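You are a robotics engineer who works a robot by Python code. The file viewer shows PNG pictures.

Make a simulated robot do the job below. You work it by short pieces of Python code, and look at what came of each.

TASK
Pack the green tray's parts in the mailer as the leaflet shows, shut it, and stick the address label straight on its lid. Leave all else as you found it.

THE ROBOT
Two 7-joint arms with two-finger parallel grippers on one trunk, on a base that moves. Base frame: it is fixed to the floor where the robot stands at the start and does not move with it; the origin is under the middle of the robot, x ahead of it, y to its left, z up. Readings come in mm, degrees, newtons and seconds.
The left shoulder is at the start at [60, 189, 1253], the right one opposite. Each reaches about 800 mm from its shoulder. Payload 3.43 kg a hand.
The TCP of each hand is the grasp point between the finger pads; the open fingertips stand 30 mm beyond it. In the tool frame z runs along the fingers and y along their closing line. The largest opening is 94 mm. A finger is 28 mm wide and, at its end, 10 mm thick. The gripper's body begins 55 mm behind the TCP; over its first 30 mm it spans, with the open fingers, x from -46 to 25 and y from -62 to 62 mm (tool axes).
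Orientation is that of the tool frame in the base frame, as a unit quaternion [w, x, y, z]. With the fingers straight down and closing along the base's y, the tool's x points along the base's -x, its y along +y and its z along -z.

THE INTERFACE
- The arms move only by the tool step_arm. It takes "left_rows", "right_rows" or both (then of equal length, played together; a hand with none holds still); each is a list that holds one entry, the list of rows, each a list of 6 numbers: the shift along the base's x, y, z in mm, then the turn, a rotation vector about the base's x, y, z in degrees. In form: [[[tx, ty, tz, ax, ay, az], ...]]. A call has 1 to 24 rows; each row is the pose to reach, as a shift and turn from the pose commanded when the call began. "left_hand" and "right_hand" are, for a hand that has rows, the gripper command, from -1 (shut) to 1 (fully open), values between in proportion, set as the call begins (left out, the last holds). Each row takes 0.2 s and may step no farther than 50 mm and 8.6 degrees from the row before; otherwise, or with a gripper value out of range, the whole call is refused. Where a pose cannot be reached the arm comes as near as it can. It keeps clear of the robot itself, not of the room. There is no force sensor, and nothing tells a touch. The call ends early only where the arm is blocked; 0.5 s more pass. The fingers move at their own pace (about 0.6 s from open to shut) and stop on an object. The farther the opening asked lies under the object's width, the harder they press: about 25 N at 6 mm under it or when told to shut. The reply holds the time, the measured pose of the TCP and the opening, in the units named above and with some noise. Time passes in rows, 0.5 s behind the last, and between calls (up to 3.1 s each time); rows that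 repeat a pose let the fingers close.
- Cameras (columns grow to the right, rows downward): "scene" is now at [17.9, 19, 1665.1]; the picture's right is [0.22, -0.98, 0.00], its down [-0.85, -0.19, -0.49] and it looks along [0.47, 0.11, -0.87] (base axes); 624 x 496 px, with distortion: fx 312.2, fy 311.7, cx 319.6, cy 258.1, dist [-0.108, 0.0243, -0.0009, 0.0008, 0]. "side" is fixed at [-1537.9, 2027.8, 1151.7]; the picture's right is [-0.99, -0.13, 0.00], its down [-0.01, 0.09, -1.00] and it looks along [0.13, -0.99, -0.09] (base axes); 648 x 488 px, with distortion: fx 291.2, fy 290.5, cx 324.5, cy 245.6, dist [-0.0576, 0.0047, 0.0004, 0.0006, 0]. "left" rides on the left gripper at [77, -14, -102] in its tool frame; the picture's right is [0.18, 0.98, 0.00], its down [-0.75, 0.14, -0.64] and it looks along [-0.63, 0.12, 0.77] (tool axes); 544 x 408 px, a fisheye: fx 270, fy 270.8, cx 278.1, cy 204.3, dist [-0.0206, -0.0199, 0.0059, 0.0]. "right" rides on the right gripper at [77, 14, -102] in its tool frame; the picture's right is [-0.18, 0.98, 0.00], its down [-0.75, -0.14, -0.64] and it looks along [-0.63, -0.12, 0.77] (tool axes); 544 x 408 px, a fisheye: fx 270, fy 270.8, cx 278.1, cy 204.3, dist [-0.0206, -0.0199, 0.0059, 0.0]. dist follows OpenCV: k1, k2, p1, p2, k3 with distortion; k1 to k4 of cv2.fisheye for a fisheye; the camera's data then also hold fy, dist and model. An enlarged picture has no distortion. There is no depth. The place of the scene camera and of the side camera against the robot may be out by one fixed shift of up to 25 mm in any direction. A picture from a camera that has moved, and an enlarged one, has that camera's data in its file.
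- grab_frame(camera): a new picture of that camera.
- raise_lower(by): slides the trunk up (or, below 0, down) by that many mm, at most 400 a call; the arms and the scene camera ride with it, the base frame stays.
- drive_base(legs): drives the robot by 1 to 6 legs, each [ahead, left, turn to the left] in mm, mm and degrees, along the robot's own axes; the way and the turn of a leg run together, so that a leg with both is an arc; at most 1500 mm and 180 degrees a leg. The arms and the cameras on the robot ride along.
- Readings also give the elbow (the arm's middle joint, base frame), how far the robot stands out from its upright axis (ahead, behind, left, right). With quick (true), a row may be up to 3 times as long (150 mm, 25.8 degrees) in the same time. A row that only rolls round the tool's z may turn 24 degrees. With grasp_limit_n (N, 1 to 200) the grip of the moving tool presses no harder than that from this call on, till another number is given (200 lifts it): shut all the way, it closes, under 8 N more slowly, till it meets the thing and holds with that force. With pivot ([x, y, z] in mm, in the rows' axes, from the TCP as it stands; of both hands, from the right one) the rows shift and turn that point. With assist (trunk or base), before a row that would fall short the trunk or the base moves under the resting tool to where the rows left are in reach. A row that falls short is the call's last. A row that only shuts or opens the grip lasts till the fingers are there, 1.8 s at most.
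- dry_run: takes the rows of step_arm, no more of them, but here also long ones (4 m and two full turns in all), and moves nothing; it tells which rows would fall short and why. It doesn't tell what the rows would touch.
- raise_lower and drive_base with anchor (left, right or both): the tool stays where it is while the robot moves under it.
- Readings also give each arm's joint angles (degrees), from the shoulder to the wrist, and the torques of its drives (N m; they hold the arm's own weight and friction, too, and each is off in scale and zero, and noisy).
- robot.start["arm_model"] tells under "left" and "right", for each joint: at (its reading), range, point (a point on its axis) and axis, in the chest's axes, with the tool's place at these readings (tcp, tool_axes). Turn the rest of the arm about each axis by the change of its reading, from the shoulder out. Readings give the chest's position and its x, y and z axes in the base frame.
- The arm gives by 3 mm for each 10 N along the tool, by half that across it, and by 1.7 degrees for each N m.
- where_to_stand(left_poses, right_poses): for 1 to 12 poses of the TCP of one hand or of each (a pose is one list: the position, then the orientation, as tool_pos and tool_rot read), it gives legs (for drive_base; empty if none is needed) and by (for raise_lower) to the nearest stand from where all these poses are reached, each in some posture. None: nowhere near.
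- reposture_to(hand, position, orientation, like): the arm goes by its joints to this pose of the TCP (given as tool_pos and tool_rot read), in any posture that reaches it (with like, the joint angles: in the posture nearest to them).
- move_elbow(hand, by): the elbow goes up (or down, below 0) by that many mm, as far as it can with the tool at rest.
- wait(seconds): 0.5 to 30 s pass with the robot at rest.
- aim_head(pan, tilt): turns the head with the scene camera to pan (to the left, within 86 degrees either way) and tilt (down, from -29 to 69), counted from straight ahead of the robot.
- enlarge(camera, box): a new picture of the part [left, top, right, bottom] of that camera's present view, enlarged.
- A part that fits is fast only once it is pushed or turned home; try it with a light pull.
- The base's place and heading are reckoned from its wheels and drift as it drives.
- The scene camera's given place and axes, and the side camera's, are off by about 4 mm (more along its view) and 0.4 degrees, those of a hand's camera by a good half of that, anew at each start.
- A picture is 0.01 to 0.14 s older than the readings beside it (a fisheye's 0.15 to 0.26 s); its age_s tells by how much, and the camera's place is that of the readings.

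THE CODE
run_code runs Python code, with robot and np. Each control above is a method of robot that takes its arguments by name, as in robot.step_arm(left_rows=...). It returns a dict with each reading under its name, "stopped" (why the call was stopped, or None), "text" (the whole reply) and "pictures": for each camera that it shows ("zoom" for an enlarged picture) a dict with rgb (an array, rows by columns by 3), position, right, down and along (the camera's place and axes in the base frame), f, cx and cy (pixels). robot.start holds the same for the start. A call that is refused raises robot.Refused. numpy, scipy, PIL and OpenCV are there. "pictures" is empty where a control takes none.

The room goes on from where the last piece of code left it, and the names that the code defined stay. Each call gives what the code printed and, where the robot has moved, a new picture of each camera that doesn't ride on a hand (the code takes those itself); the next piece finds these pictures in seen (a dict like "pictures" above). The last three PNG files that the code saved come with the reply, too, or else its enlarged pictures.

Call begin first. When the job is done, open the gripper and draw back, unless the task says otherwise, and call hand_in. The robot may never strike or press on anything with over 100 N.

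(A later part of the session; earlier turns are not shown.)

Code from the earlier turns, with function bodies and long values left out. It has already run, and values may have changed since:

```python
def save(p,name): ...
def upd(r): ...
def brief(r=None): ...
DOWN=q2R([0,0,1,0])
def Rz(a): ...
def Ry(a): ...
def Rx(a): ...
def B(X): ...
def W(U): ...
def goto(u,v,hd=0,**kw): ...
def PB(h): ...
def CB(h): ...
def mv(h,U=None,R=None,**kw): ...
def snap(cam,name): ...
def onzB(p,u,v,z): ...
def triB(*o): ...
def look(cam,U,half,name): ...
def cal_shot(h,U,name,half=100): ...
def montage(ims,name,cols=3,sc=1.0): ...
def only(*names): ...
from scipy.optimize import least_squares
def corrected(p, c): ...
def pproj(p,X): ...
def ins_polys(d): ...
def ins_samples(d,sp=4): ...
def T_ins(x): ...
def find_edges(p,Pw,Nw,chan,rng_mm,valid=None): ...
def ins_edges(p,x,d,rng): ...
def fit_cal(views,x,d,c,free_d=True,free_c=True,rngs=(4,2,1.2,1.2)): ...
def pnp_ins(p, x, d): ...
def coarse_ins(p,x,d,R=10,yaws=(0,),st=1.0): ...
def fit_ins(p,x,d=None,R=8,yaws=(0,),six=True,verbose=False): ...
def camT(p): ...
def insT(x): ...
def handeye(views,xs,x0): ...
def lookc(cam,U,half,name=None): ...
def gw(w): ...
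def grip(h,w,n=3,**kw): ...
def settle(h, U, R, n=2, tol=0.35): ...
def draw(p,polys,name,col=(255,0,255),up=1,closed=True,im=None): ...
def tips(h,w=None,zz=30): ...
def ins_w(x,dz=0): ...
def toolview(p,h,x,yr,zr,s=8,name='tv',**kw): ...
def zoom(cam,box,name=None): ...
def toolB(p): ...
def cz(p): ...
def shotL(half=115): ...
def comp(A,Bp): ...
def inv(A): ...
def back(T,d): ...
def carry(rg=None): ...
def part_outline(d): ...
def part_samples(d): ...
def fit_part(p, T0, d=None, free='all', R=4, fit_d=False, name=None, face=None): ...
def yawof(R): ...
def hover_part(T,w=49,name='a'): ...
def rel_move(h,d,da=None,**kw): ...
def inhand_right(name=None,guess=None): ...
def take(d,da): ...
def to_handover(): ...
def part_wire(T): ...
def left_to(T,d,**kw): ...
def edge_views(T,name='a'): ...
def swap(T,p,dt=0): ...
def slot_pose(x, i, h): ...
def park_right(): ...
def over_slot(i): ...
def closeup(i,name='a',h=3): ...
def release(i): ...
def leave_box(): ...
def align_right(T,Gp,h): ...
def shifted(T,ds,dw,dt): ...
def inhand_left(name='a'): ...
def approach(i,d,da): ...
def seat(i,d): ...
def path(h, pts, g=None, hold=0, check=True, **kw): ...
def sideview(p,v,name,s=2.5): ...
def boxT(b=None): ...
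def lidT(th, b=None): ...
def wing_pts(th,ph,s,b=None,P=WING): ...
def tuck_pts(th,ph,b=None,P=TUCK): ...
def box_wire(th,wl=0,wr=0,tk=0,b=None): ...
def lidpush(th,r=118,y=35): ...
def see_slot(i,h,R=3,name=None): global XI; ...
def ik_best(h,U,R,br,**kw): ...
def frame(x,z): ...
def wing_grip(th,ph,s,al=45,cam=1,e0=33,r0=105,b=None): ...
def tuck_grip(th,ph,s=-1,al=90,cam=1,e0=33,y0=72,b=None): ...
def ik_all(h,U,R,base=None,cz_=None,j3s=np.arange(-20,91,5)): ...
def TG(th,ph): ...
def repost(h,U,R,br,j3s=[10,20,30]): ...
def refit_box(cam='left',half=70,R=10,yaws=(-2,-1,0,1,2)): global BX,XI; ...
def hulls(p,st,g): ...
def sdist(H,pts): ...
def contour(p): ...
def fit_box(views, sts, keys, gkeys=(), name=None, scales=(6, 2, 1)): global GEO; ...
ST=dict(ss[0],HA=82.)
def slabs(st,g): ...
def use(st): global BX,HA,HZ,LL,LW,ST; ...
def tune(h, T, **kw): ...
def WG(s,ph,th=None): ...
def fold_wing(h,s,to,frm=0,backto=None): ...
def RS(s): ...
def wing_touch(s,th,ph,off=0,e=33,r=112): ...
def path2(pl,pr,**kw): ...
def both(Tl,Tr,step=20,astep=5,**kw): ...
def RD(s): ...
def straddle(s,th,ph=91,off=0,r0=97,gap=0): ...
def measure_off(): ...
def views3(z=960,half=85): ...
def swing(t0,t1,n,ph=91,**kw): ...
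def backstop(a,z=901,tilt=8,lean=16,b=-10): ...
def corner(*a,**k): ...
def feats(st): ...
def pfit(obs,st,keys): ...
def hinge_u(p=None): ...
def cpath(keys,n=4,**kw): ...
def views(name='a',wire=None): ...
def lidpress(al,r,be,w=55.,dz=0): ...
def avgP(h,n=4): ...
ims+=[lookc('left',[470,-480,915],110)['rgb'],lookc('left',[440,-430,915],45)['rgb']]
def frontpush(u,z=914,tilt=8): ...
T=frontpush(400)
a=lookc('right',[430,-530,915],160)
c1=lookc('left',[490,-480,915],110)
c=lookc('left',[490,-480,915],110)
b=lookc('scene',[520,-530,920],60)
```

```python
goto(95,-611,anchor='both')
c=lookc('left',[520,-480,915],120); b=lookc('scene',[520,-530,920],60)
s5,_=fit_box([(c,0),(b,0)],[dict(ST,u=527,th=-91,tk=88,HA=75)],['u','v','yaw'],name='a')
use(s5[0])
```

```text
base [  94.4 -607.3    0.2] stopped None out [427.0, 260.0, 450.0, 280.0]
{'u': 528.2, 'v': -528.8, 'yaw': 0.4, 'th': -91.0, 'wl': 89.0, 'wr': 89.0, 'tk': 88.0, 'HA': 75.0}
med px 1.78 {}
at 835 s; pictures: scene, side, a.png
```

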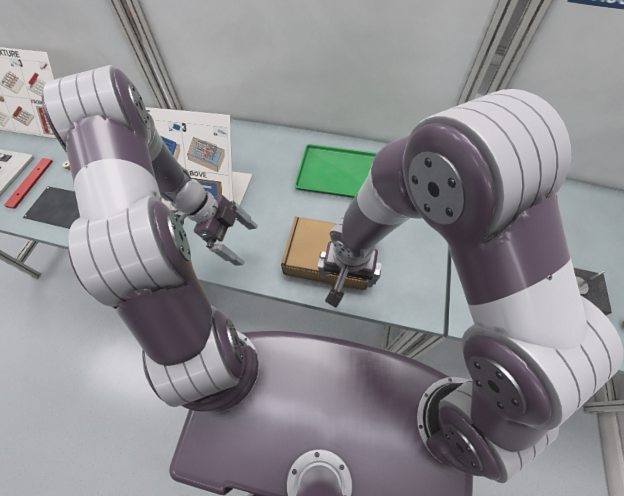

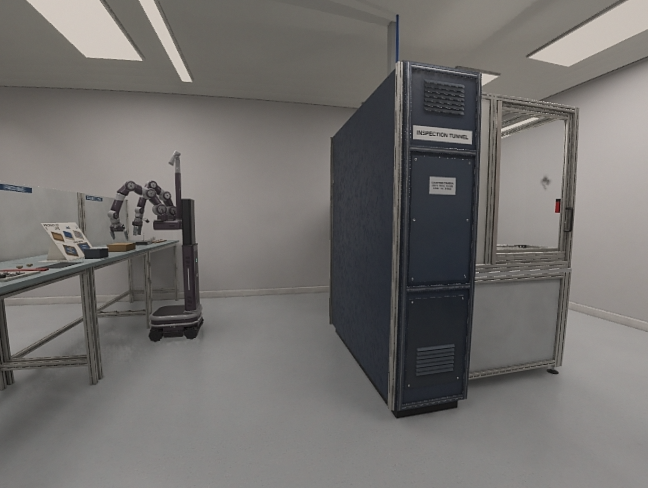

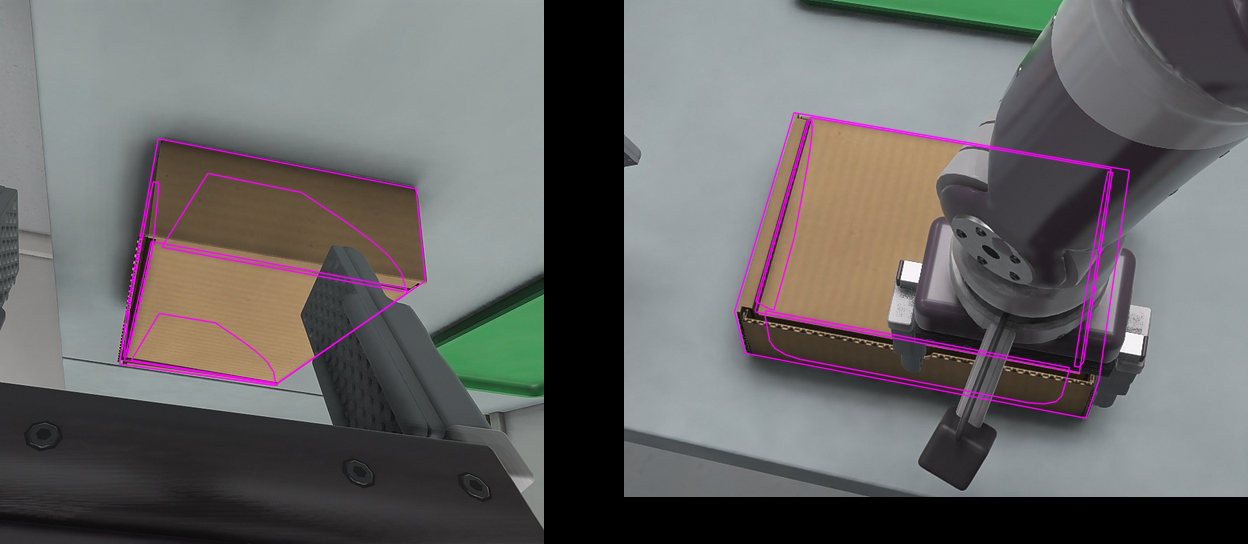

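```python
use(dict(ST,u=528.8))
mv('left',[600,-380,1010],Rx(-20)*Rz(-35)*DOWN,step=30,astep=8)
T=backstop(95,b=0); mv('left',T[0]+[0,15,60],T[1],step=30,astep=8); mv('left',T[0],T[1],step=20)
TL_=backstop(82.5,b=0); tune('left',TL_,step=5)
T=frontpush(435); mv('right',T[0]+[0,0,40],T[1],step=25); tune('right',T,step=20)
T=frontpush(447); tune('right',T,step=5)
print(hinge_u(lookc('left',[605,-528,920],150)))
b=lookc('scene',[480,-530,920],50); a=lookc('right',[450,-530,915],160)
montage([b['rgb'],a['rgb']],'a',2)
e0={h:avgP(h,3)-CB(h)[0] for h in('left','right')}; print(e0)
```

```text
left at [ 600.  -379.9 1010.9] err [0.  0.1 0.9] [-0.2 -0.3  0.2] w 94.0 J [14, 46, 12, 84, 28, 45, -70]
left at [ 638.2 -507.6  986.9] err [-1.2 -1.5  1.8] [ 0.4  0.2 -0. ] w 94.0 J [-4, 61, 5, 68, 20, 54, -10]
left at [ 638.6 -522.1  925.9] err [-0.7 -1.1  0.8] [ 0.3  0.1 -0.1] w 94.0 J [-5, 69, 6, 63, 21, 50, -11]
left at [ 625.8 -520.9  926.7] err [-1.9 -0.8  2.4] [ 0.3 -0.  -0.2] w 94.0 J [-5, 66, 8, 67, 22, 48, -12]
right at [ 417.2 -528.   976.8] err [-1.2  1.1 -2.1] [-0.3  0.   0.2] w 93.5 J [-49, 34, 23, 105, -27, 14, 74]
right at [ 418.2 -529.6  938.8] err [-1.4  0.7 -2.3] [-0.2 -0.   0.2] w 93.5 J [-48, 37, 29, 99, -34, 11, 82]
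right at [ 429.1 -528.2  940.1] err [-2.6  1.6 -1.1] [-0.3  0.   0.3] w 93.5 J [-47, 40, 26, 99, -31, 12, 77]
(np.float64(605.7), np.float64(0.85), 0.4)
{'left': array([-1.89250409, -0.6212851 ,  2.40779729]), 'right': array([-2.59687798,  1.71642141, -1.08396263])}
at 847 s; pictures: scene, side, a.png
```

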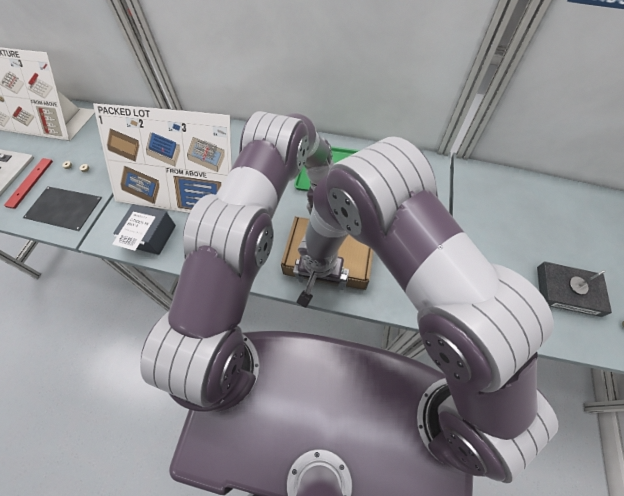

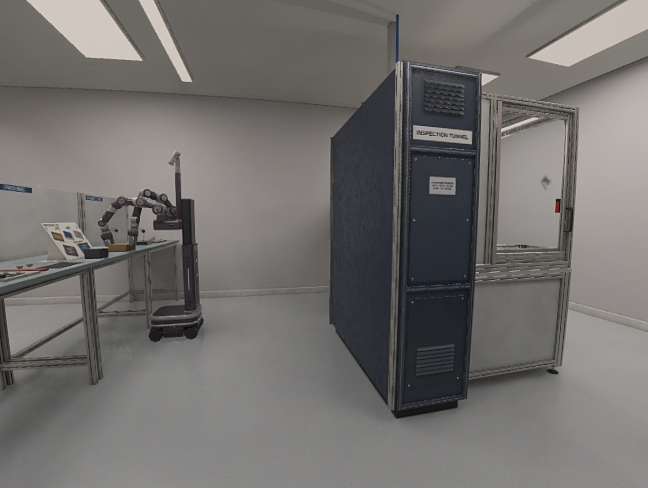

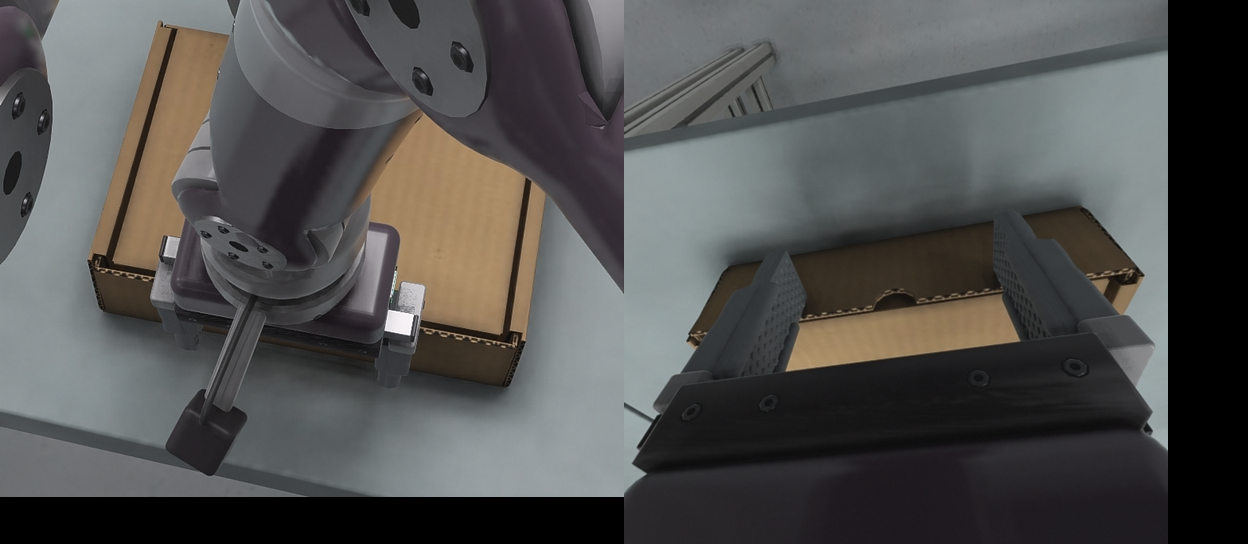

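```python
ims=[]
for k in range(4):
    rel_move('right',[3 if k<2 else 2,0,0])
    print({h:np.round(avgP(h,2)-CB(h)[0]-e0[h],1) for h in('left','right')},hinge_u(lookc('left',[605,-528,920],150)))
    ims.append(lookc('scene',[452,-620,920],14)['rgb'])
    if k>=1 and (PB('left')[0]-CB('left')[0]-e0['left'])[0]>1.8: break
montage(ims,'a',2)
```

```text
right at [ 432.2 -528.8  939.2] err [-2.5  1.  -2. ] [-0.3  0.2  0.1] w 93.5 J [-47, 40, 25, 99, -30, 12, 75]
{'left': array([ 1.1,  0.2, -1.6]), 'right': array([ 0. , -0.7, -1. ])} (np.float64(608.3), np.float64(0.59), 0.3)
right at [ 436.4 -529.6  940. ] err [-1.4  0.3 -1.2] [-0.2  0.3  0.1] w 93.5 J [-46, 41, 24, 100, -29, 12, 74]
{'left': array([ 1.5,  0.2, -1.5]), 'right': array([ 1.3, -1.5, -0.1])} (np.float64(608.7), np.float64(0.49), 0.2)
right at [ 436.8 -529.1  940.7] err [-3.   0.7 -0.5] [-0.2  0.3  0.1] w 93.5 J [-46, 41, 24, 99, -28, 12, 73]
{'left': array([ 2.6, -1.3,  0.3]), 'right': array([-0.4, -1. ,  0.6])} (np.float64(608.0), np.float64(0.73), 0.4)
at 855 s; pictures: scene, side, a.png
```

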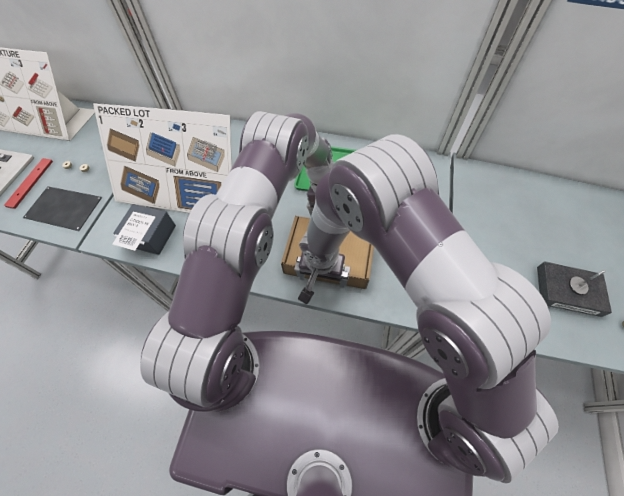

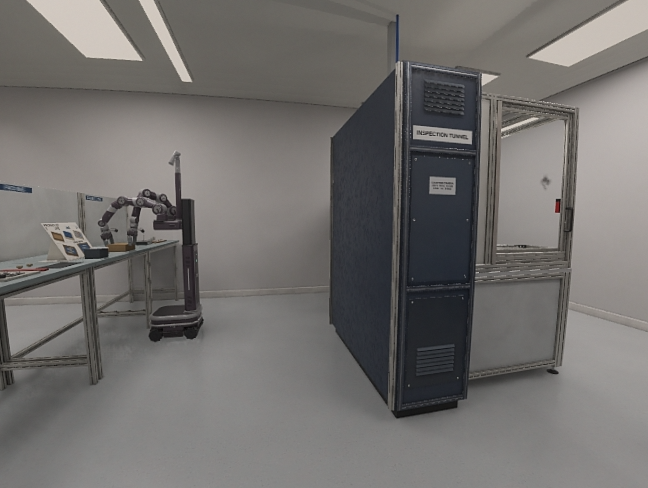

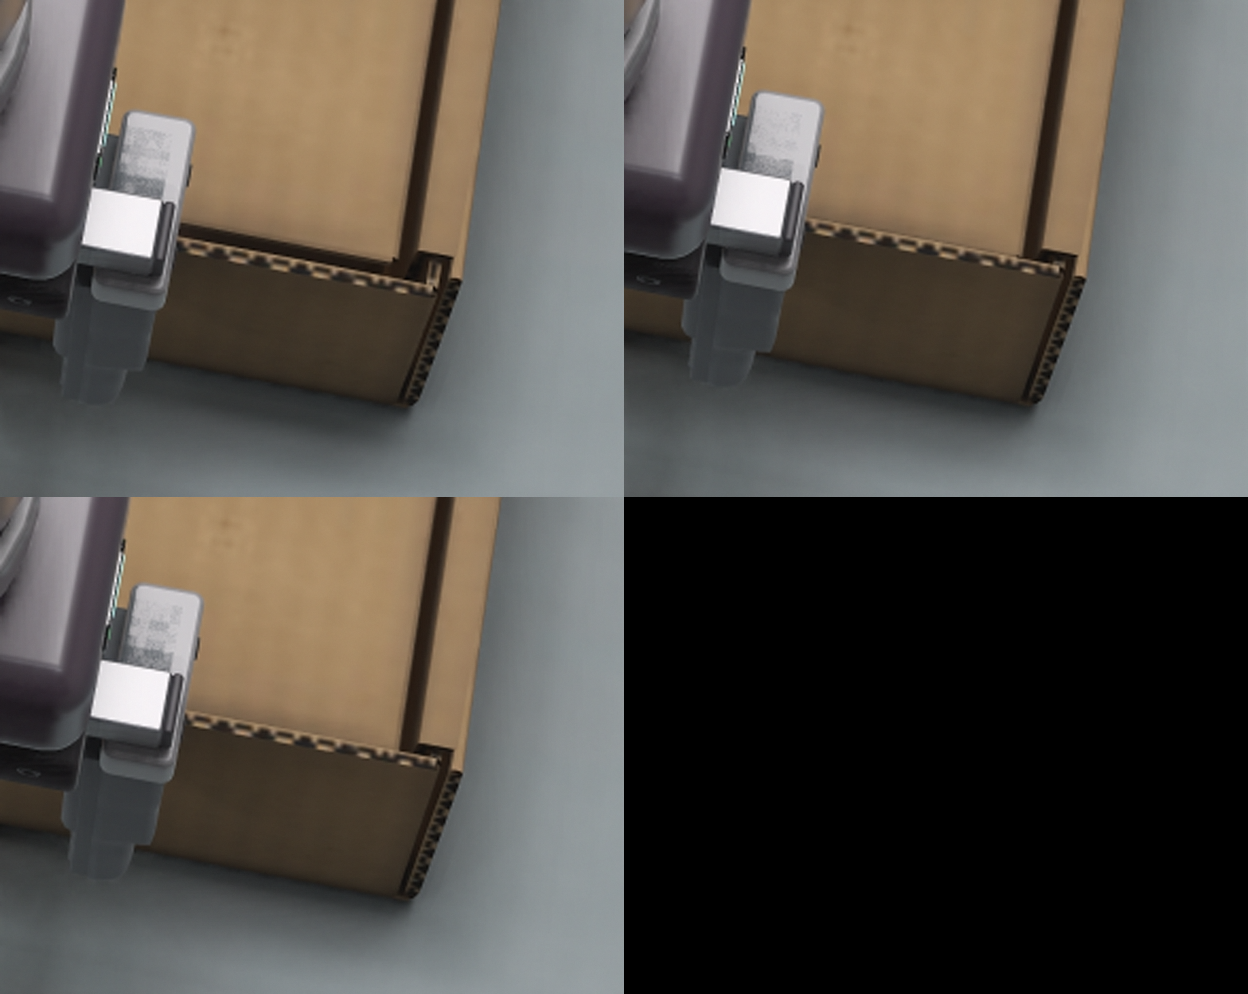

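```python
upd(robot.wait(seconds=8))
rel_move('right',[-20,0,0],step=4)
rel_move('left',[12,0,0],step=6)
rel_move('right',[0,-60,90],step=25); rel_move('right',[30,-130,30],step=30)
rel_move('left',[0,30,60],step=25)
mv('left',[600,-380,1020],Rx(-15)*Rz(-30)*DOWN,step=30,astep=8)
mv('left',[480,-320,1060],Rx(-10)*Rz(-30)*DOWN,step=30,astep=8)
b=lookc('scene',[528,-530,920],50); save(b,'a.png')
```

```text
right at [ 420.4 -528.3  941. ] err [ 0.6  1.5 -0.2] [-0.1 -0.   0.2] w 93.5 J [-48, 37, 29, 99, -34, 11, 81]
left at [ 638.1 -520.   926.1] err [-1.5  0.1  1.8] [ 0.3  0.1 -0.1] w 94.0 J [-5, 69, 6, 63, 21, 50, -11]
right at [ 419.8 -588.7 1031.4] err [0.  1.2 0.2] [ 0.3 -0.2 -0.3] w 93.5 J [-41, 22, 20, 118, -22, 14, 63]
right at [ 448.3 -717.5 1057.8] err [-1.4  2.3 -3.4] [ 0.2 -0.2 -0.3] w 93.5 J [-16, 17, 14, 130, -12, 11, 28]
left at [ 639.8 -489.9  986.2] err [0.2 0.2 1.9] [ 0.2 -0.1 -0.2] w 94.0 J [-2, 60, 6, 68, 20, 54, -12]
left at [ 601.1 -381.1 1022.2] err [ 1.1 -1.1  2.2] [ 0.2 -0.5 -0. ] w 94.0 J [11, 43, 14, 85, 22, 43, -58]
left at [ 478.5 -319.5 1062. ] err [-1.5  0.5  2. ] [-0.2 -0.3  0.2] w 94.0 J [22, 21, 21, 109, 17, 34, -67]
at 873 s; pictures: scene, side, a.png
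```

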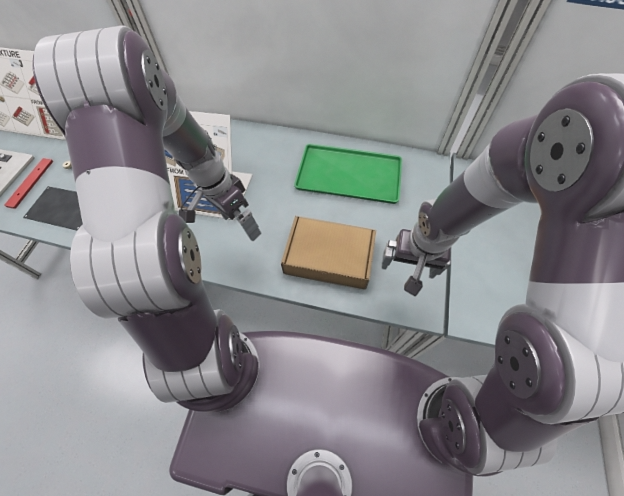

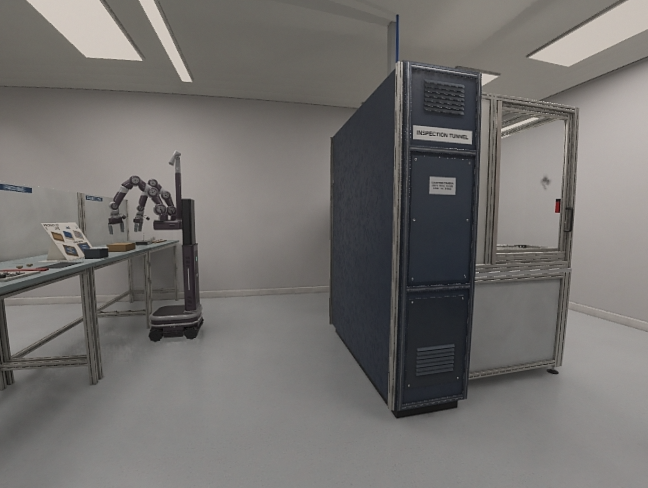

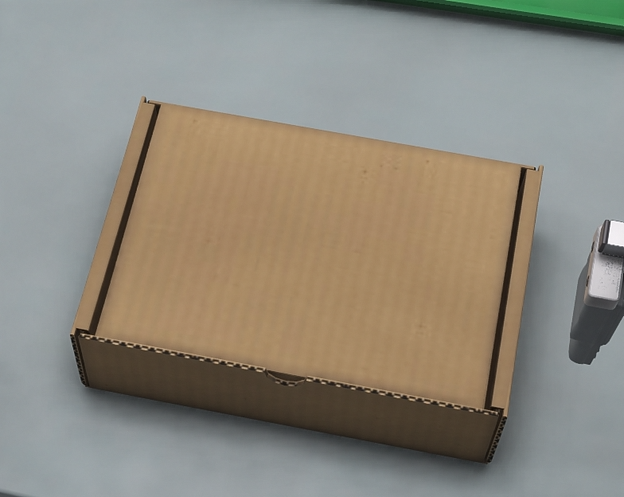

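```python
goto(-10,-290)
upd(robot.aim_head(pan=15,tilt=55))
b=lookc('scene',[470,-50,930],45); c=lookc('left',[450,-50,940],120); d=lookc('scene',[660,-60,990],75)
montage([b['rgb'],c['rgb'],d['rgb']],'a',3); print(PB('left')[0],PB('right')[0])
```

```text
base [ -13.3 -287.9    0.5] stopped None out [442.0, 262.0, 381.0, 269.0]
[ 375.55053095    1.76031347 1061.7       ] [ 345.90681104 -395.45601282 1057.9       ]
at 876 s; pictures: scene, side, a.png
```

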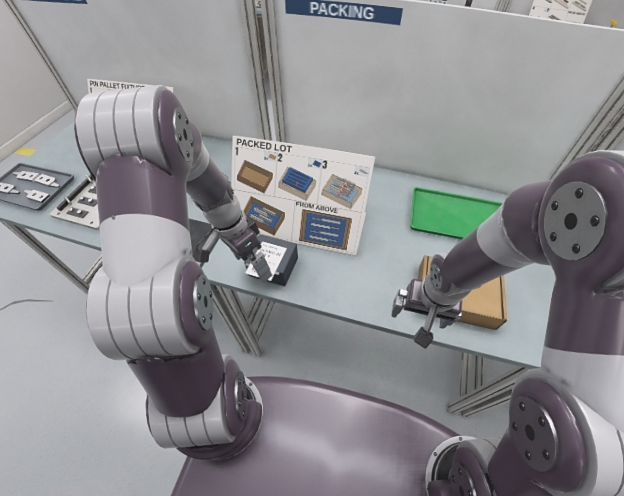

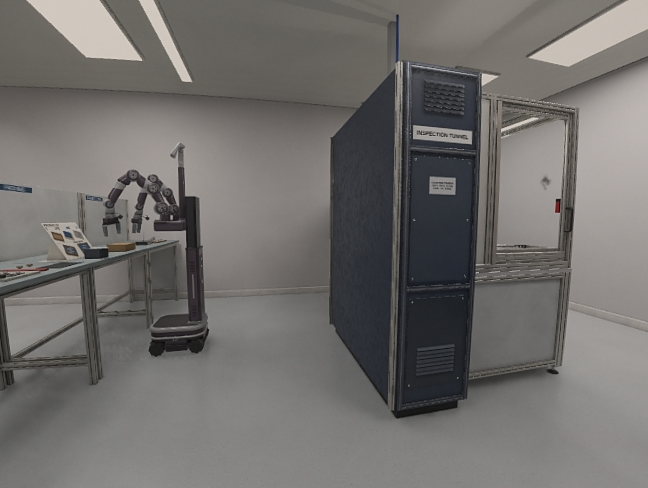

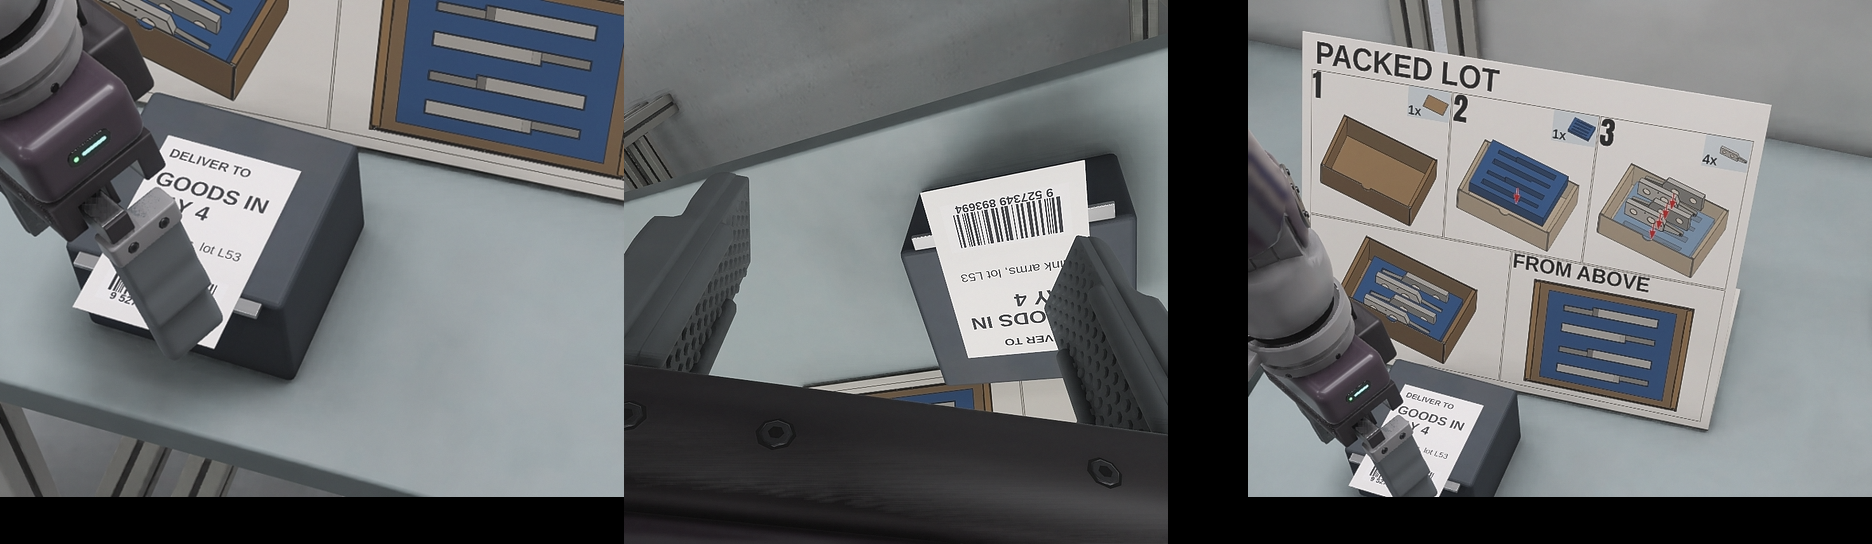

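```python
LV=[]
for U,R in [([440,-40,1050],DOWN),([450,40,1030],Rx(-10)*Rz(-45)*DOWN),([400,-40,1010],Ry(-15)*DOWN)]:
    mv('left',U,R,step=25,astep=8); upd(robot.wait(seconds=0.5))
    LV.append(lookc('left',[455,-40,945],110))
montage([p['rgb'] for p in LV],'a',3)
```

```text
left at [ 439.1  -41.5 1052.3] err [-0.9 -1.5  2.3] [0.  0.1 0. ] w 94.0 J [8, 29, 17, 100, 0, 34, -8]
left at [ 451.1   40.3 1031.8] err [1.1 0.3 1.8] [ 0.1 -0.1 -0. ] w 94.0 J [23, 37, 16, 89, 14, 42, -79]
left at [ 399.5  -40.4 1012.4] err [-0.5 -0.4  2.4] [ 0.2 -0.2  0. ] w 94.0 J [11, 14, 39, 109, 49, 4, -60]
at 882 s; pictures: scene, side, a.png
```

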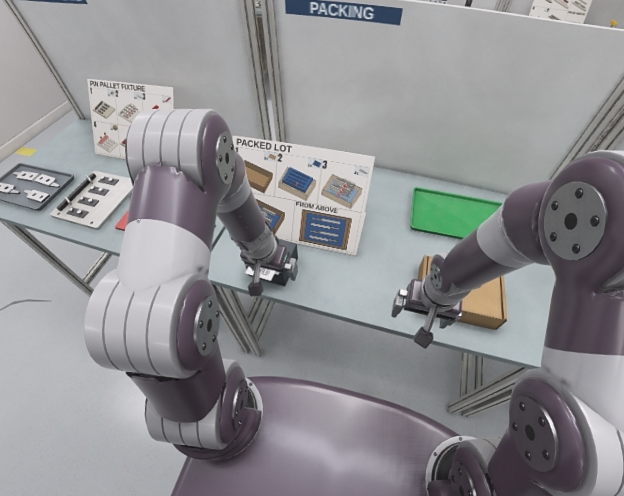

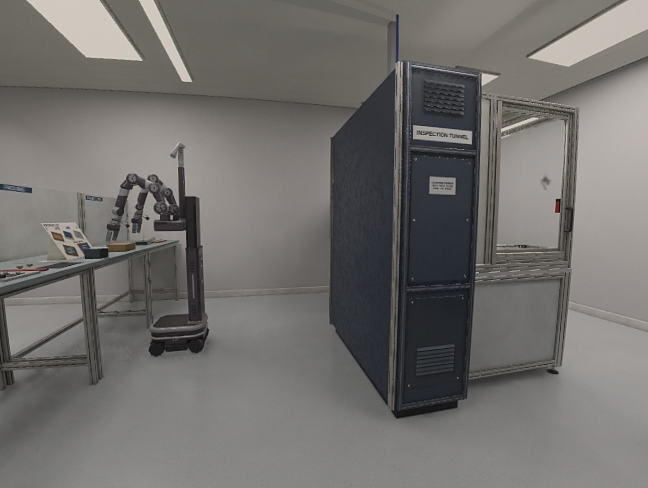

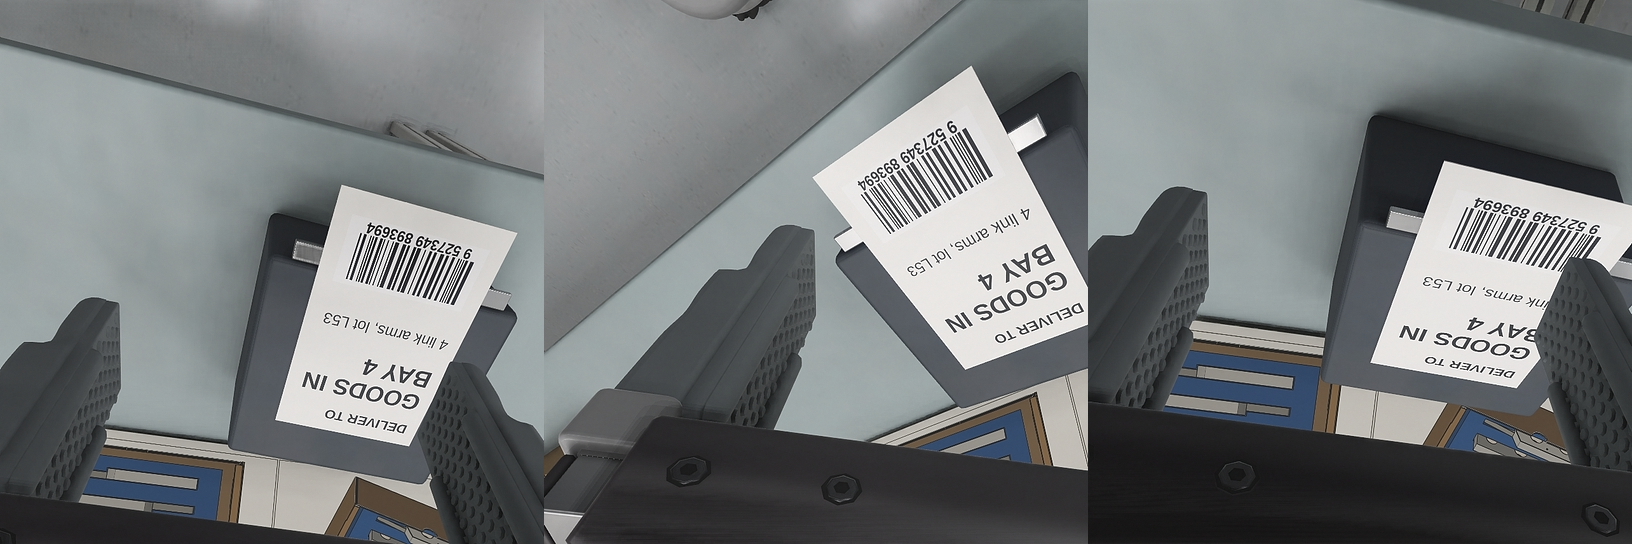

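```python
p0,p1,p2=LV
nR=triB((p0,341,184.5),(p1,812-544,178),(p2,1444-1088,161),(c,918-624,193))
nL=triB((p0,517,232),(p1,971-544,65.5),(c,1084-624,159.5))
fR=triB((p0,275,419.5),(p1,965-544,369),(p2,1370-1088,362),(c,968-624,357.5))
fL=triB((p0,411,447),(p2,1518-1088,388))
print(nR,nL,fR,fL)
print('bar R front top',triB((p0,294,241),(p1,835-544,237),(p2,1389-1088,207)),'bar L',triB((p0,511,295),(p1,1039-544,116)))
print('block top near R',triB((p0,261,259),(p1,837-544,257),(p2,1353-1088,229)))
for n,(x,y) in dict(nR=(341,184.5),nL=(517,232),fR=(275,419.5),fL=(411,447)).items(): print(n,onzB(p0,x,y,nR[0][2]))
```

```text
(array([401.8, -24.2, 934.9]), [0.2, 0.3, 0.1, 0.4]) (array([405.6,  52.4, 934.4]), [0.1, 0.2, 0.2]) (array([516.3, -29.9, 934.5]), [0.3, 0.4, 0.5, 0.4]) (array([520.9,  47.7, 934.5]), [0.6, 0.6])
bar R front top (array([426.2, -37.6, 931.1]), [0.6, 0.5, 0.2]) bar L (array([431.2,  63.4, 932.5]), [0.0, 0.0])
block top near R (array([436.6, -48.8, 929.4]), [1.4, 3.7, 2.8])
nR [401.8 -23.9 934.9]
nL [405.5  52.1 934.9]
fR [516.1 -29.7 934.9]
fL [520.6  48.2 934.9]
at 882 s; pictures: none, as the robot has not moved
```

```python
LN=np.array([403.7,14.1,934.6]); LY=-2.85
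def HR(yaw,tilt,s): return Rz(yaw)*Ry(tilt)*frame([0,s,0],[1.,0,0])
def show(h,U,R,base,zc,br):
    o=[x for x in ik_all(h,U,R,base=base,cz_=zc,j3s=[0,15,30,45]) if x[1]==br]
    if not o: return None
    m=max(o,key=lambda x:x[0]); return round(m[0]),m[2].astype(int).tolist()
for s in(1,-1):
  for bu in(-150,-100,-50):
    for zc in (1150,1240):
      print(s,bu,zc,show('left',LN-[10,0,0],HR(LY,0,s),(bu,-200,0),zc,-1),show('left',LN-[70,0,0],HR(LY,0,s),(bu,-200,0),zc,-1))
print()
for bu in(-20,20,60):
  for bv in(-680,-600,-530):
    for zc in (1200,1280):
      print(bu,bv,zc,show('left',[466,-529,952],HR(0,13,-1),(bu,bv,0),zc,-1),show('right',[570,-529,955],Ry(-10)*DOWN,(bu,bv,0),zc,1))
```

```text
1 -150 1150 (19, [7, 49, 45, 92, -10, -96, -91]) (7, [9, 50, 45, 103, -13, -108, -94])
1 -150 1240 (18, [7, 68, 45, 74, -10, -97, -91]) (6, [9, 69, 45, 85, -13, -109, -94])
1 -100 1150 (9, [9, 50, 45, 102, -12, -106, -93]) (-4, [12, 54, 45, 111, -17, -119, -99])
1 -100 1240 (8, [9, 69, 45, 84, -12, -107, -94]) (-3, [12, 72, 45, 93, -17, -118, -98])
1 -50 1150 (-2, [12, 53, 45, 110, -16, -117, -97]) (-14, [17, 59, 45, 118, -26, -129, -107])
1 -50 1240 (-2, [12, 71, 45, 91, -16, -117, -97]) (-12, [17, 77, 45, 98, -25, -127, -106])
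-1 -150 1150 (19, [7, 49, 45, 92, -10, -96, 89]) (7, [9, 50, 45, 103, -13, -108, 86])
-1 -150 1240 (18, [7, 68, 45, 74, -10, -97, 89]) (6, [9, 69, 45, 85, -13, -109, 86])
-1 -100 1150 (9, [9, 50, 45, 102, -12, -106, 87]) (-4, [12, 54, 45, 111, -17, -119, 81])
-1 -100 1240 (8, [9, 69, 45, 84, -12, -107, 86]) (-3, [12, 72, 45, 93, -17, -118, 82])
-1 -50 1150 (-2, [12, 53, 45, 110, -16, -117, 83]) (-14, [17, 59, 45, 118, -26, -129, 73])
-1 -50 1240 (-2, [12, 71, 45, 91, -16, -117, 83]) (-12, [17, 77, 45, 98, -25, -127, 74])

-20 -680 1200 (22, [-9, 47, 45, 104, 9, -93, 93]) None
-20 -680 1280 (20, [-9, 64, 45, 89, 9, -95, 93]) None
-20 -600 1200 (28, [-27, 47, 45, 99, 26, -87, 95]) (6, [-28, 71, 0, 51, -6, 49, 31])
-20 -600 1280 (26, [-27, 63, 45, 85, 26, -89, 96]) (9, [-28, 83, 0, 43, -6, 46, 32])
-20 -530 1200 (36, [-39, 47, 45, 91, 39, -79, 92]) (14, [-21, 65, 0, 65, -6, 41, 25])
-20 -530 1280 (34, [-39, 63, 45, 77, 39, -81, 93]) (20, [-21, 76, 0, 60, -6, 35, 26])
20 -680 1200 (13, [-11, 49, 45, 111, 11, -102, 95]) (1, [-37, 74, 0, 45, -7, 54, 41])
20 -680 1280 (12, [-11, 66, 45, 96, 11, -103, 95]) (4, [-37, 86, 0, 35, -8, 51, 41])
20 -600 1200 (22, [-32, 48, 45, 106, 31, -93, 100]) (15, [-30, 64, 0, 68, -8, 40, 35])
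20 -600 1280 (21, [-32, 64, 45, 91, 31, -94, 101]) (20, [-30, 75, 0, 63, -9, 35, 37])
20 -530 1200 (31, [-45, 47, 45, 98, 44, -84, 97]) (23, [-23, 58, 0, 80, -7, 32, 29])
20 -530 1280 (30, [-45, 63, 45, 83, 44, -85, 98]) (27, [-23, 63, 15, 65, -8, 28, 30])
60 -680 1200 (4, [-14, 53, 45, 117, 15, -111, 99]) (11, [-39, 66, 0, 63, -9, 44, 46])
60 -680 1280 (4, [-14, 69, 45, 101, 15, -111, 99]) (16, [-39, 77, 0, 56, -10, 39, 47])
60 -600 1200 (17, [-38, 50, 45, 112, 38, -98, 106]) (22, [-32, 58, 0, 81, -10, 33, 40])
60 -600 1280 (16, [-38, 66, 45, 96, 38, -99, 107]) (27, [-32, 62, 15, 67, -11, 28, 42])
60 -530 1200 (29, [-52, 47, 45, 103, 50, -86, 102]) (28, [-25, 46, 15, 83, -9, 27, 33])
60 -530 1280 (27, [-52, 64, 45, 88, 50, -88, 103]) (35, [-25, 58, 15, 78, -12, 20, 36])
at 882 s; pictures: none, as the robot has not moved
```

```python
rel_move('left',[0,0,40],step=20)
goto(-330,-190)
print(PB('left')[0],PB('right')[0])
RG=HR(LY,0,-1)
repost('left',[200,20,1020],RG,-1,j3s=[30,45])
grip('left',30)
goto(-200,-190)
print(PB('left')[0]); brief()
```

```text
left at [ 399.5  -40.8 1052.1] err [-0.5 -0.8  2.1] [ 0.1 -0.2  0. ] w 94.0 J [11, 25, 7, 129, 36, 5, -46]
base [-323.9 -190.     0.5] stopped None out [437.0, 254.0, 309.0, 269.0]
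[  84.33462018   61.24966808 1054.        ] [  29.20034618 -295.1891932  1059.3       ]
like [   6.   50.   45.   95.  -10. -100.   88.] 15.101606280224601
left [ 199.3   20.5 1019.6] [-0.1  0.1 -0. ] [6.1, 49.9, 45.7, 95.0, -9.4, -100.2, 88.4] None
left width 29.6 None
base [-198.  -187.5    0.3] stopped None out [556.0, 254.0, 268.0, 270.0]
[ 321.59490095   20.7600501  1019.7       ]
left [ 295.1  129.5 1019.7] z [0.956 0.295 0.   ] y [ 0.  0. -1.] w 29.6 J [6.2, 50.0, 45.8, 94.8, -9.5, -100.6, 88.2]
right [ 246.2 -223.8 1058.5] z [ 0.134  0.052 -0.99 ] y [-0.347  0.938  0.003] w 93.5 J [-16.5, 17.2, 15.0, 130.0, -12.9, 10.2, 29.0]
stopped None t 890.9 base [-121.9, -243.9, 20.3] chest [-124.3, -244.0, 1242.1]
at 891 s; pictures: scene, side
```

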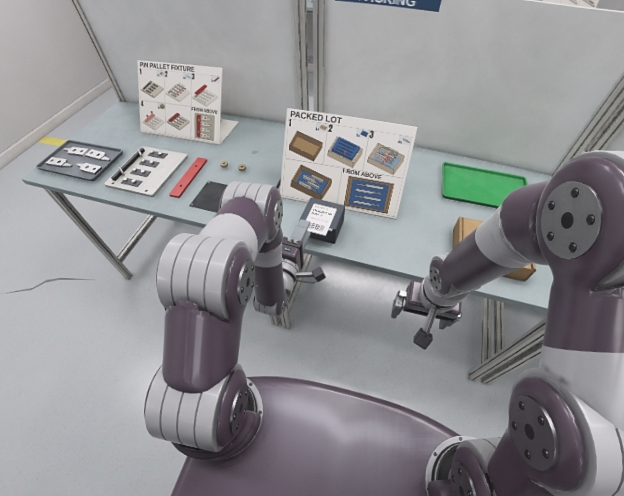

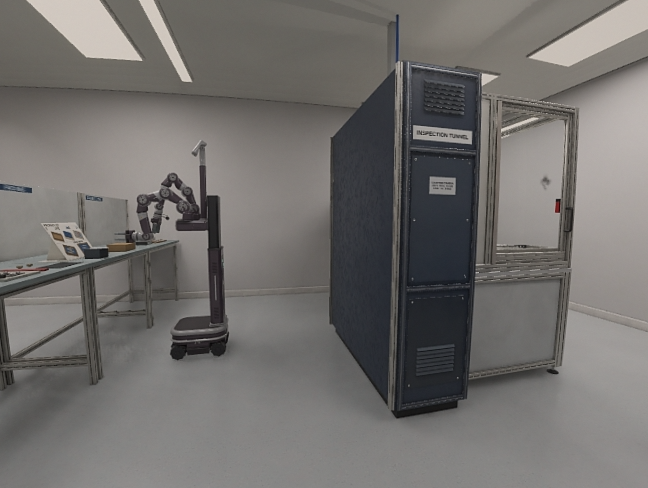

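```python
LV=[]
for U in ([380,20,1020],[370,60,990],[335,17,950]):
    mv('left',U,RG,step=25); upd(robot.wait(seconds=0.5))
    LV.append(lookc('left',[445,12,935],100))
LV.append(lookc('scene',[450,12,935],28))
montage([p['rgb'] for p in LV],'a',2)
```

```text
left at [ 380.1   21.1 1020.6] err [0.1 1.1 0.6] [-0.1 -0.   0.1] w 29.6 J [5, 54, 40, 87, -8, -90, 90]
left at [370.5  60.7 991. ] err [0.5 0.7 1. ] [ 0.  0. -0.] w 29.6 J [12, 59, 40, 82, -15, -92, 90]
left at [335.   19.6 949.9] err [ 0.   2.6 -0.1] [-0.1 -0.   0.1] w 29.6 J [6, 65, 44, 80, -9, -99, 89]
at 895 s; pictures: scene, side, a.png
```

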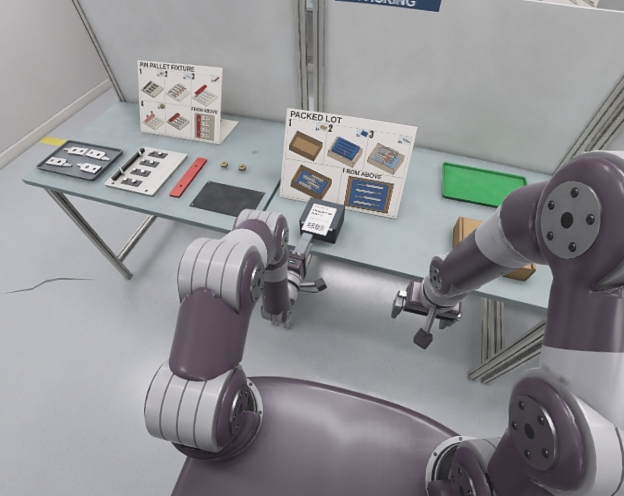

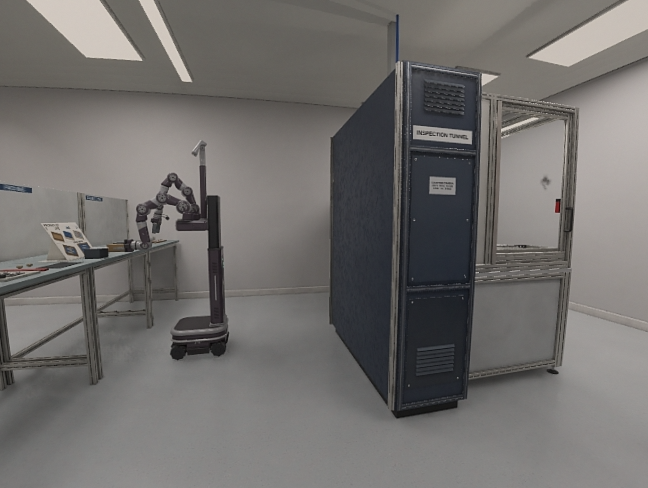

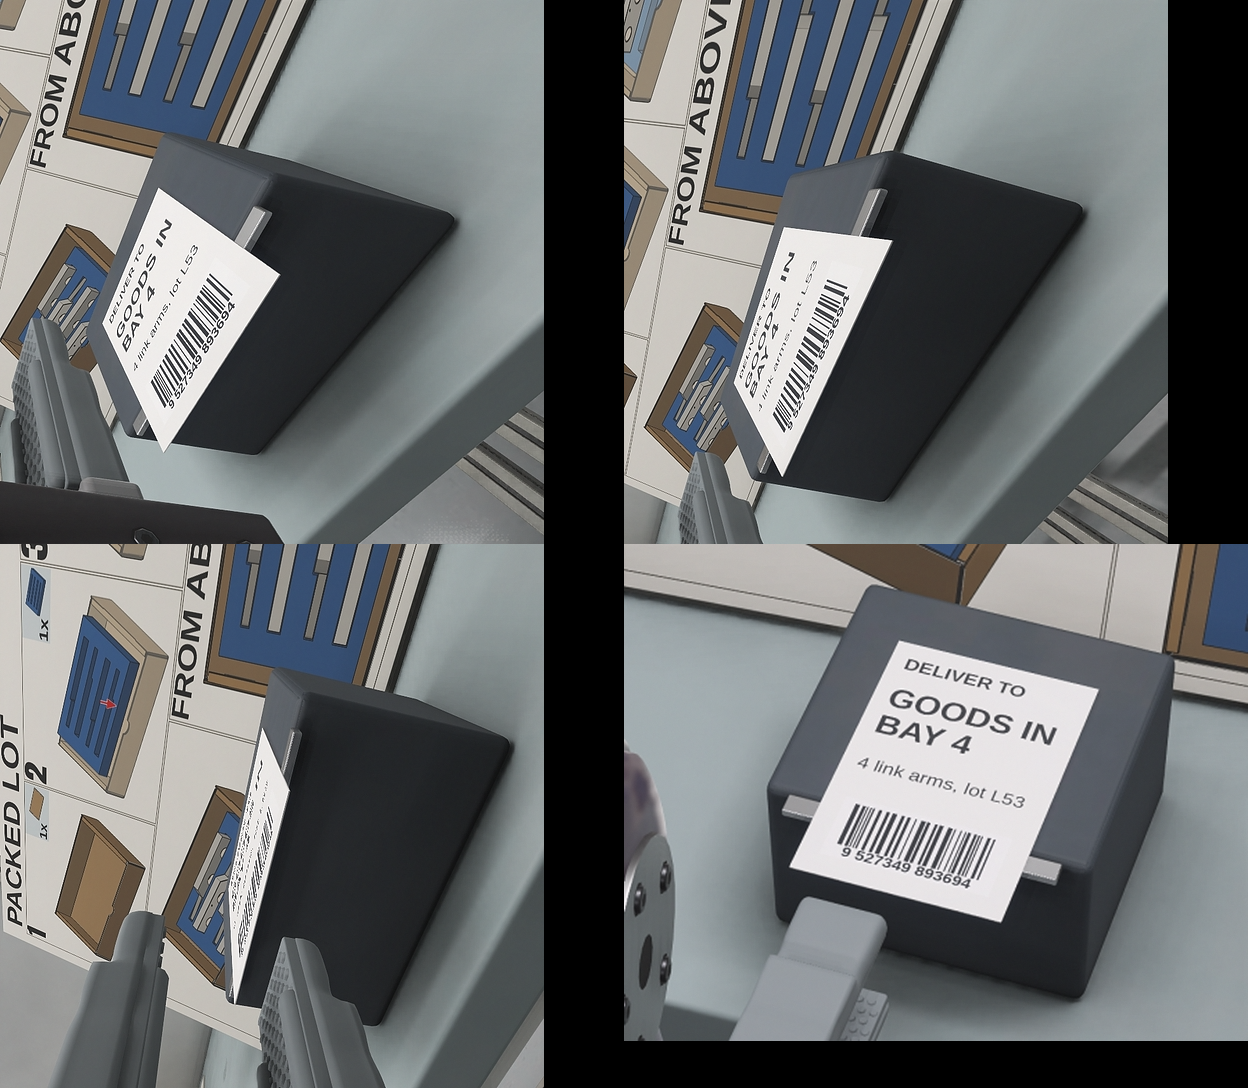

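```python
q0,q1,q2,q3=LV
LC=dict(nR=[0,-38.2,0],nL=[0,38.2,0],fR=[114.6,-38.2,0],fL=[114.6,38.2,0])
def lfit(obs,x0,free=(0,1,2,5)):
    x0=np.array(x0,float); fr=list(free)
    def un(z): x=x0.copy(); x[fr]=z; return x
    def res(z):
        x=un(z); R=Rz(x[5])*Ry(x[4])*Rx(x[3])
        return np.concatenate([pproj(p,W(x[:3]+R.apply([LC[n]])))[0]-[a,b] for p,n,a,b in obs])
    s=least_squares(res,x0[fr]); print(np.round(un(s.x),2),np.round(s.fun,1)); return un(s.x)
ob=[(q0,'nR',279.5,274),(q0,'nL',164,451.5),(q0,'fR',160,187.5),(q0,'fL',102,329),
    (q1,'nR',892-624,240),(q1,'nL',782.5-624,477),(q1,'fR',784-624,227.5),(q1,'fL',734-624,384),
    (q2,'nR',289,791-544),(q2,'nL',234,1000-544),(q2,'fR',262,729-544)]
x=lfit(ob,[403.7,14,934.6,0,0,-2.85]); lfit(ob,x,range(6))
os_=[(q3,'nL',790-624,867-544),(q3,'nR',1003-624,922-544),(q3,'fL',899-624,641-544),(q3,'fR',1098.5-624,689-544)]
lfit(os_,x,(0,1,5));
print(triB((q0,272,213),(q1,888-624,191),(q2,301,732-544)))
```

```text
[407.12  14.68 935.8    0.     0.    -2.62] [-1.2 -3.   0.  -1.1 -2.7  0.2  0.2 -5.8  1.6 -0.7  1.5 -1.2  0.3  0.6  0.5 -0.7 -0.8  1.8  0.5  6.7 -0.3  1.5]
[407.09  14.64 935.96   0.31   0.17  -2.57] [-1.  -3.1 -0.7 -1.2 -2.   0.5  0.2 -5.7  1.8 -0.8  0.7 -1.4  1.   0.9  0.5 -0.5 -0.7  1.7 -0.4  6.5  0.5  1.9]
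[403.02  13.27 935.8    0.     0.    -2.98] [-0.3  1.3 -0.4  1.1 -0.3 -1.4  1.1 -1.3]
(array([428.1, -36.5, 932.6]), [0.6, 0.5, 0.9])
at 895 s; pictures: none, as the robot has not moved
```

```python
RG=HR(-2.75,0,-1); LN=np.array([406.3,14.5,935.7]); ax=RG.apply([0,0,1])
TG=(LN+ax*(19.5-29.5),RG)
tune('left',(TG[0]-ax*35,RG),step=10,g=gw(20))
tune('left',(TG[0]-ax*6,RG),step=8)
print(avgP('left',2)-TG[0])
c=lookc('left',[420,12,935],60); b=lookc('scene',[430,12,935],22)
montage([c['rgb'],b['rgb']],'a',2)
```

```text
left at [362.3  14.5 936.9] err [1.2 0.7 1.1] [-0.1 -0.  -0. ] w 20.0 J [4, 70, 40, 74, -7, -94, 89]
left at [388.7  17.1 934.3] err [-0.5  2.6 -0.3] [ 0.   0.  -0.1] w 20.0 J [4, 72, 37, 70, -7, -89, 90]
[-7.94109667  2.12101648 -1.25      ]
at 899 s; pictures: scene, side, a.png
```

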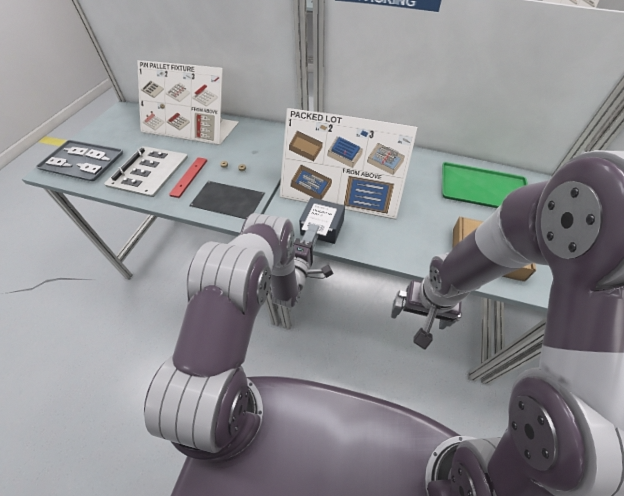

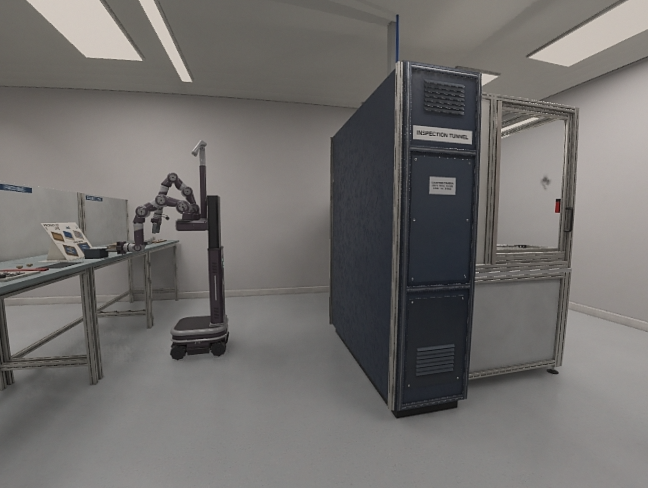

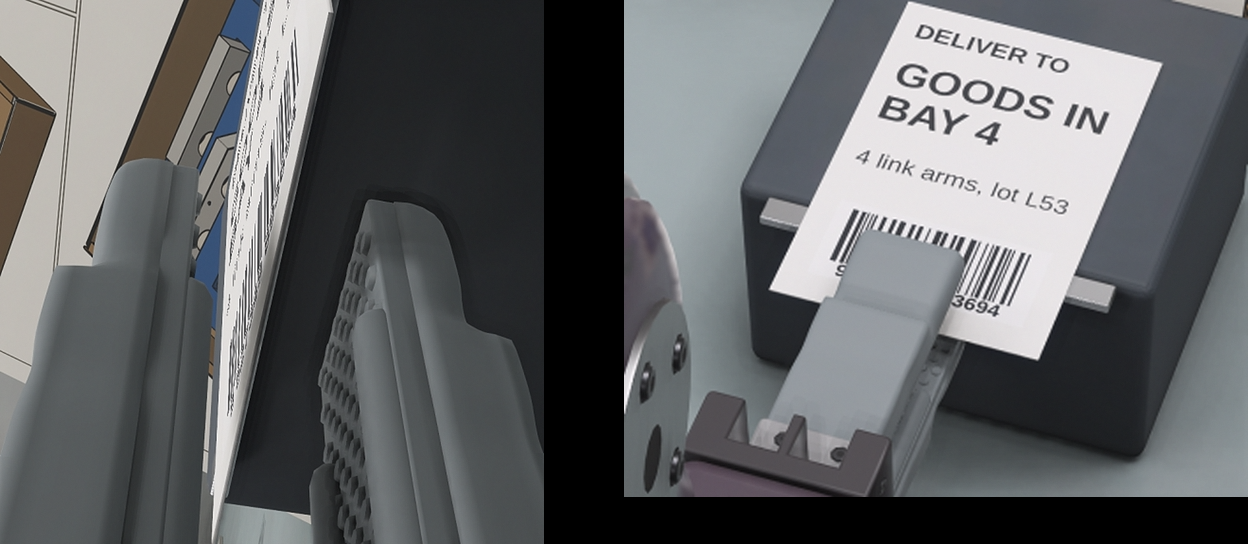

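```python
rel_move('left',[7,-2.3,1.2],step=3)
print(avgP('left',2)-TG[0])
grip('left',8); 
r=upd(robot.step_arm(left_rows=[[[0.]*6]*6],left_hand=-1)); print(r['left_gripper_width'])
print(avgP('left',2)-TG[0])
c=lookc('left',[440,12,935],80); b=lookc('scene',[450,12,935],26)
montage([c['rgb'],b['rgb']],'a',2)
```

```text
left at [398.7  12.5 935.5] err [ 2.6  0.3 -0.3] [ 0.   0.  -0.1] w 20.0 J [3, 72, 36, 69, -6, -88, 90]
[ 2.23297631 -2.38017657 -0.2       ]
left width 8.3 None
0.0
[ 2.20309269 -2.31609094  0.1       ]
at 904 s; pictures: scene, side, a.png
```

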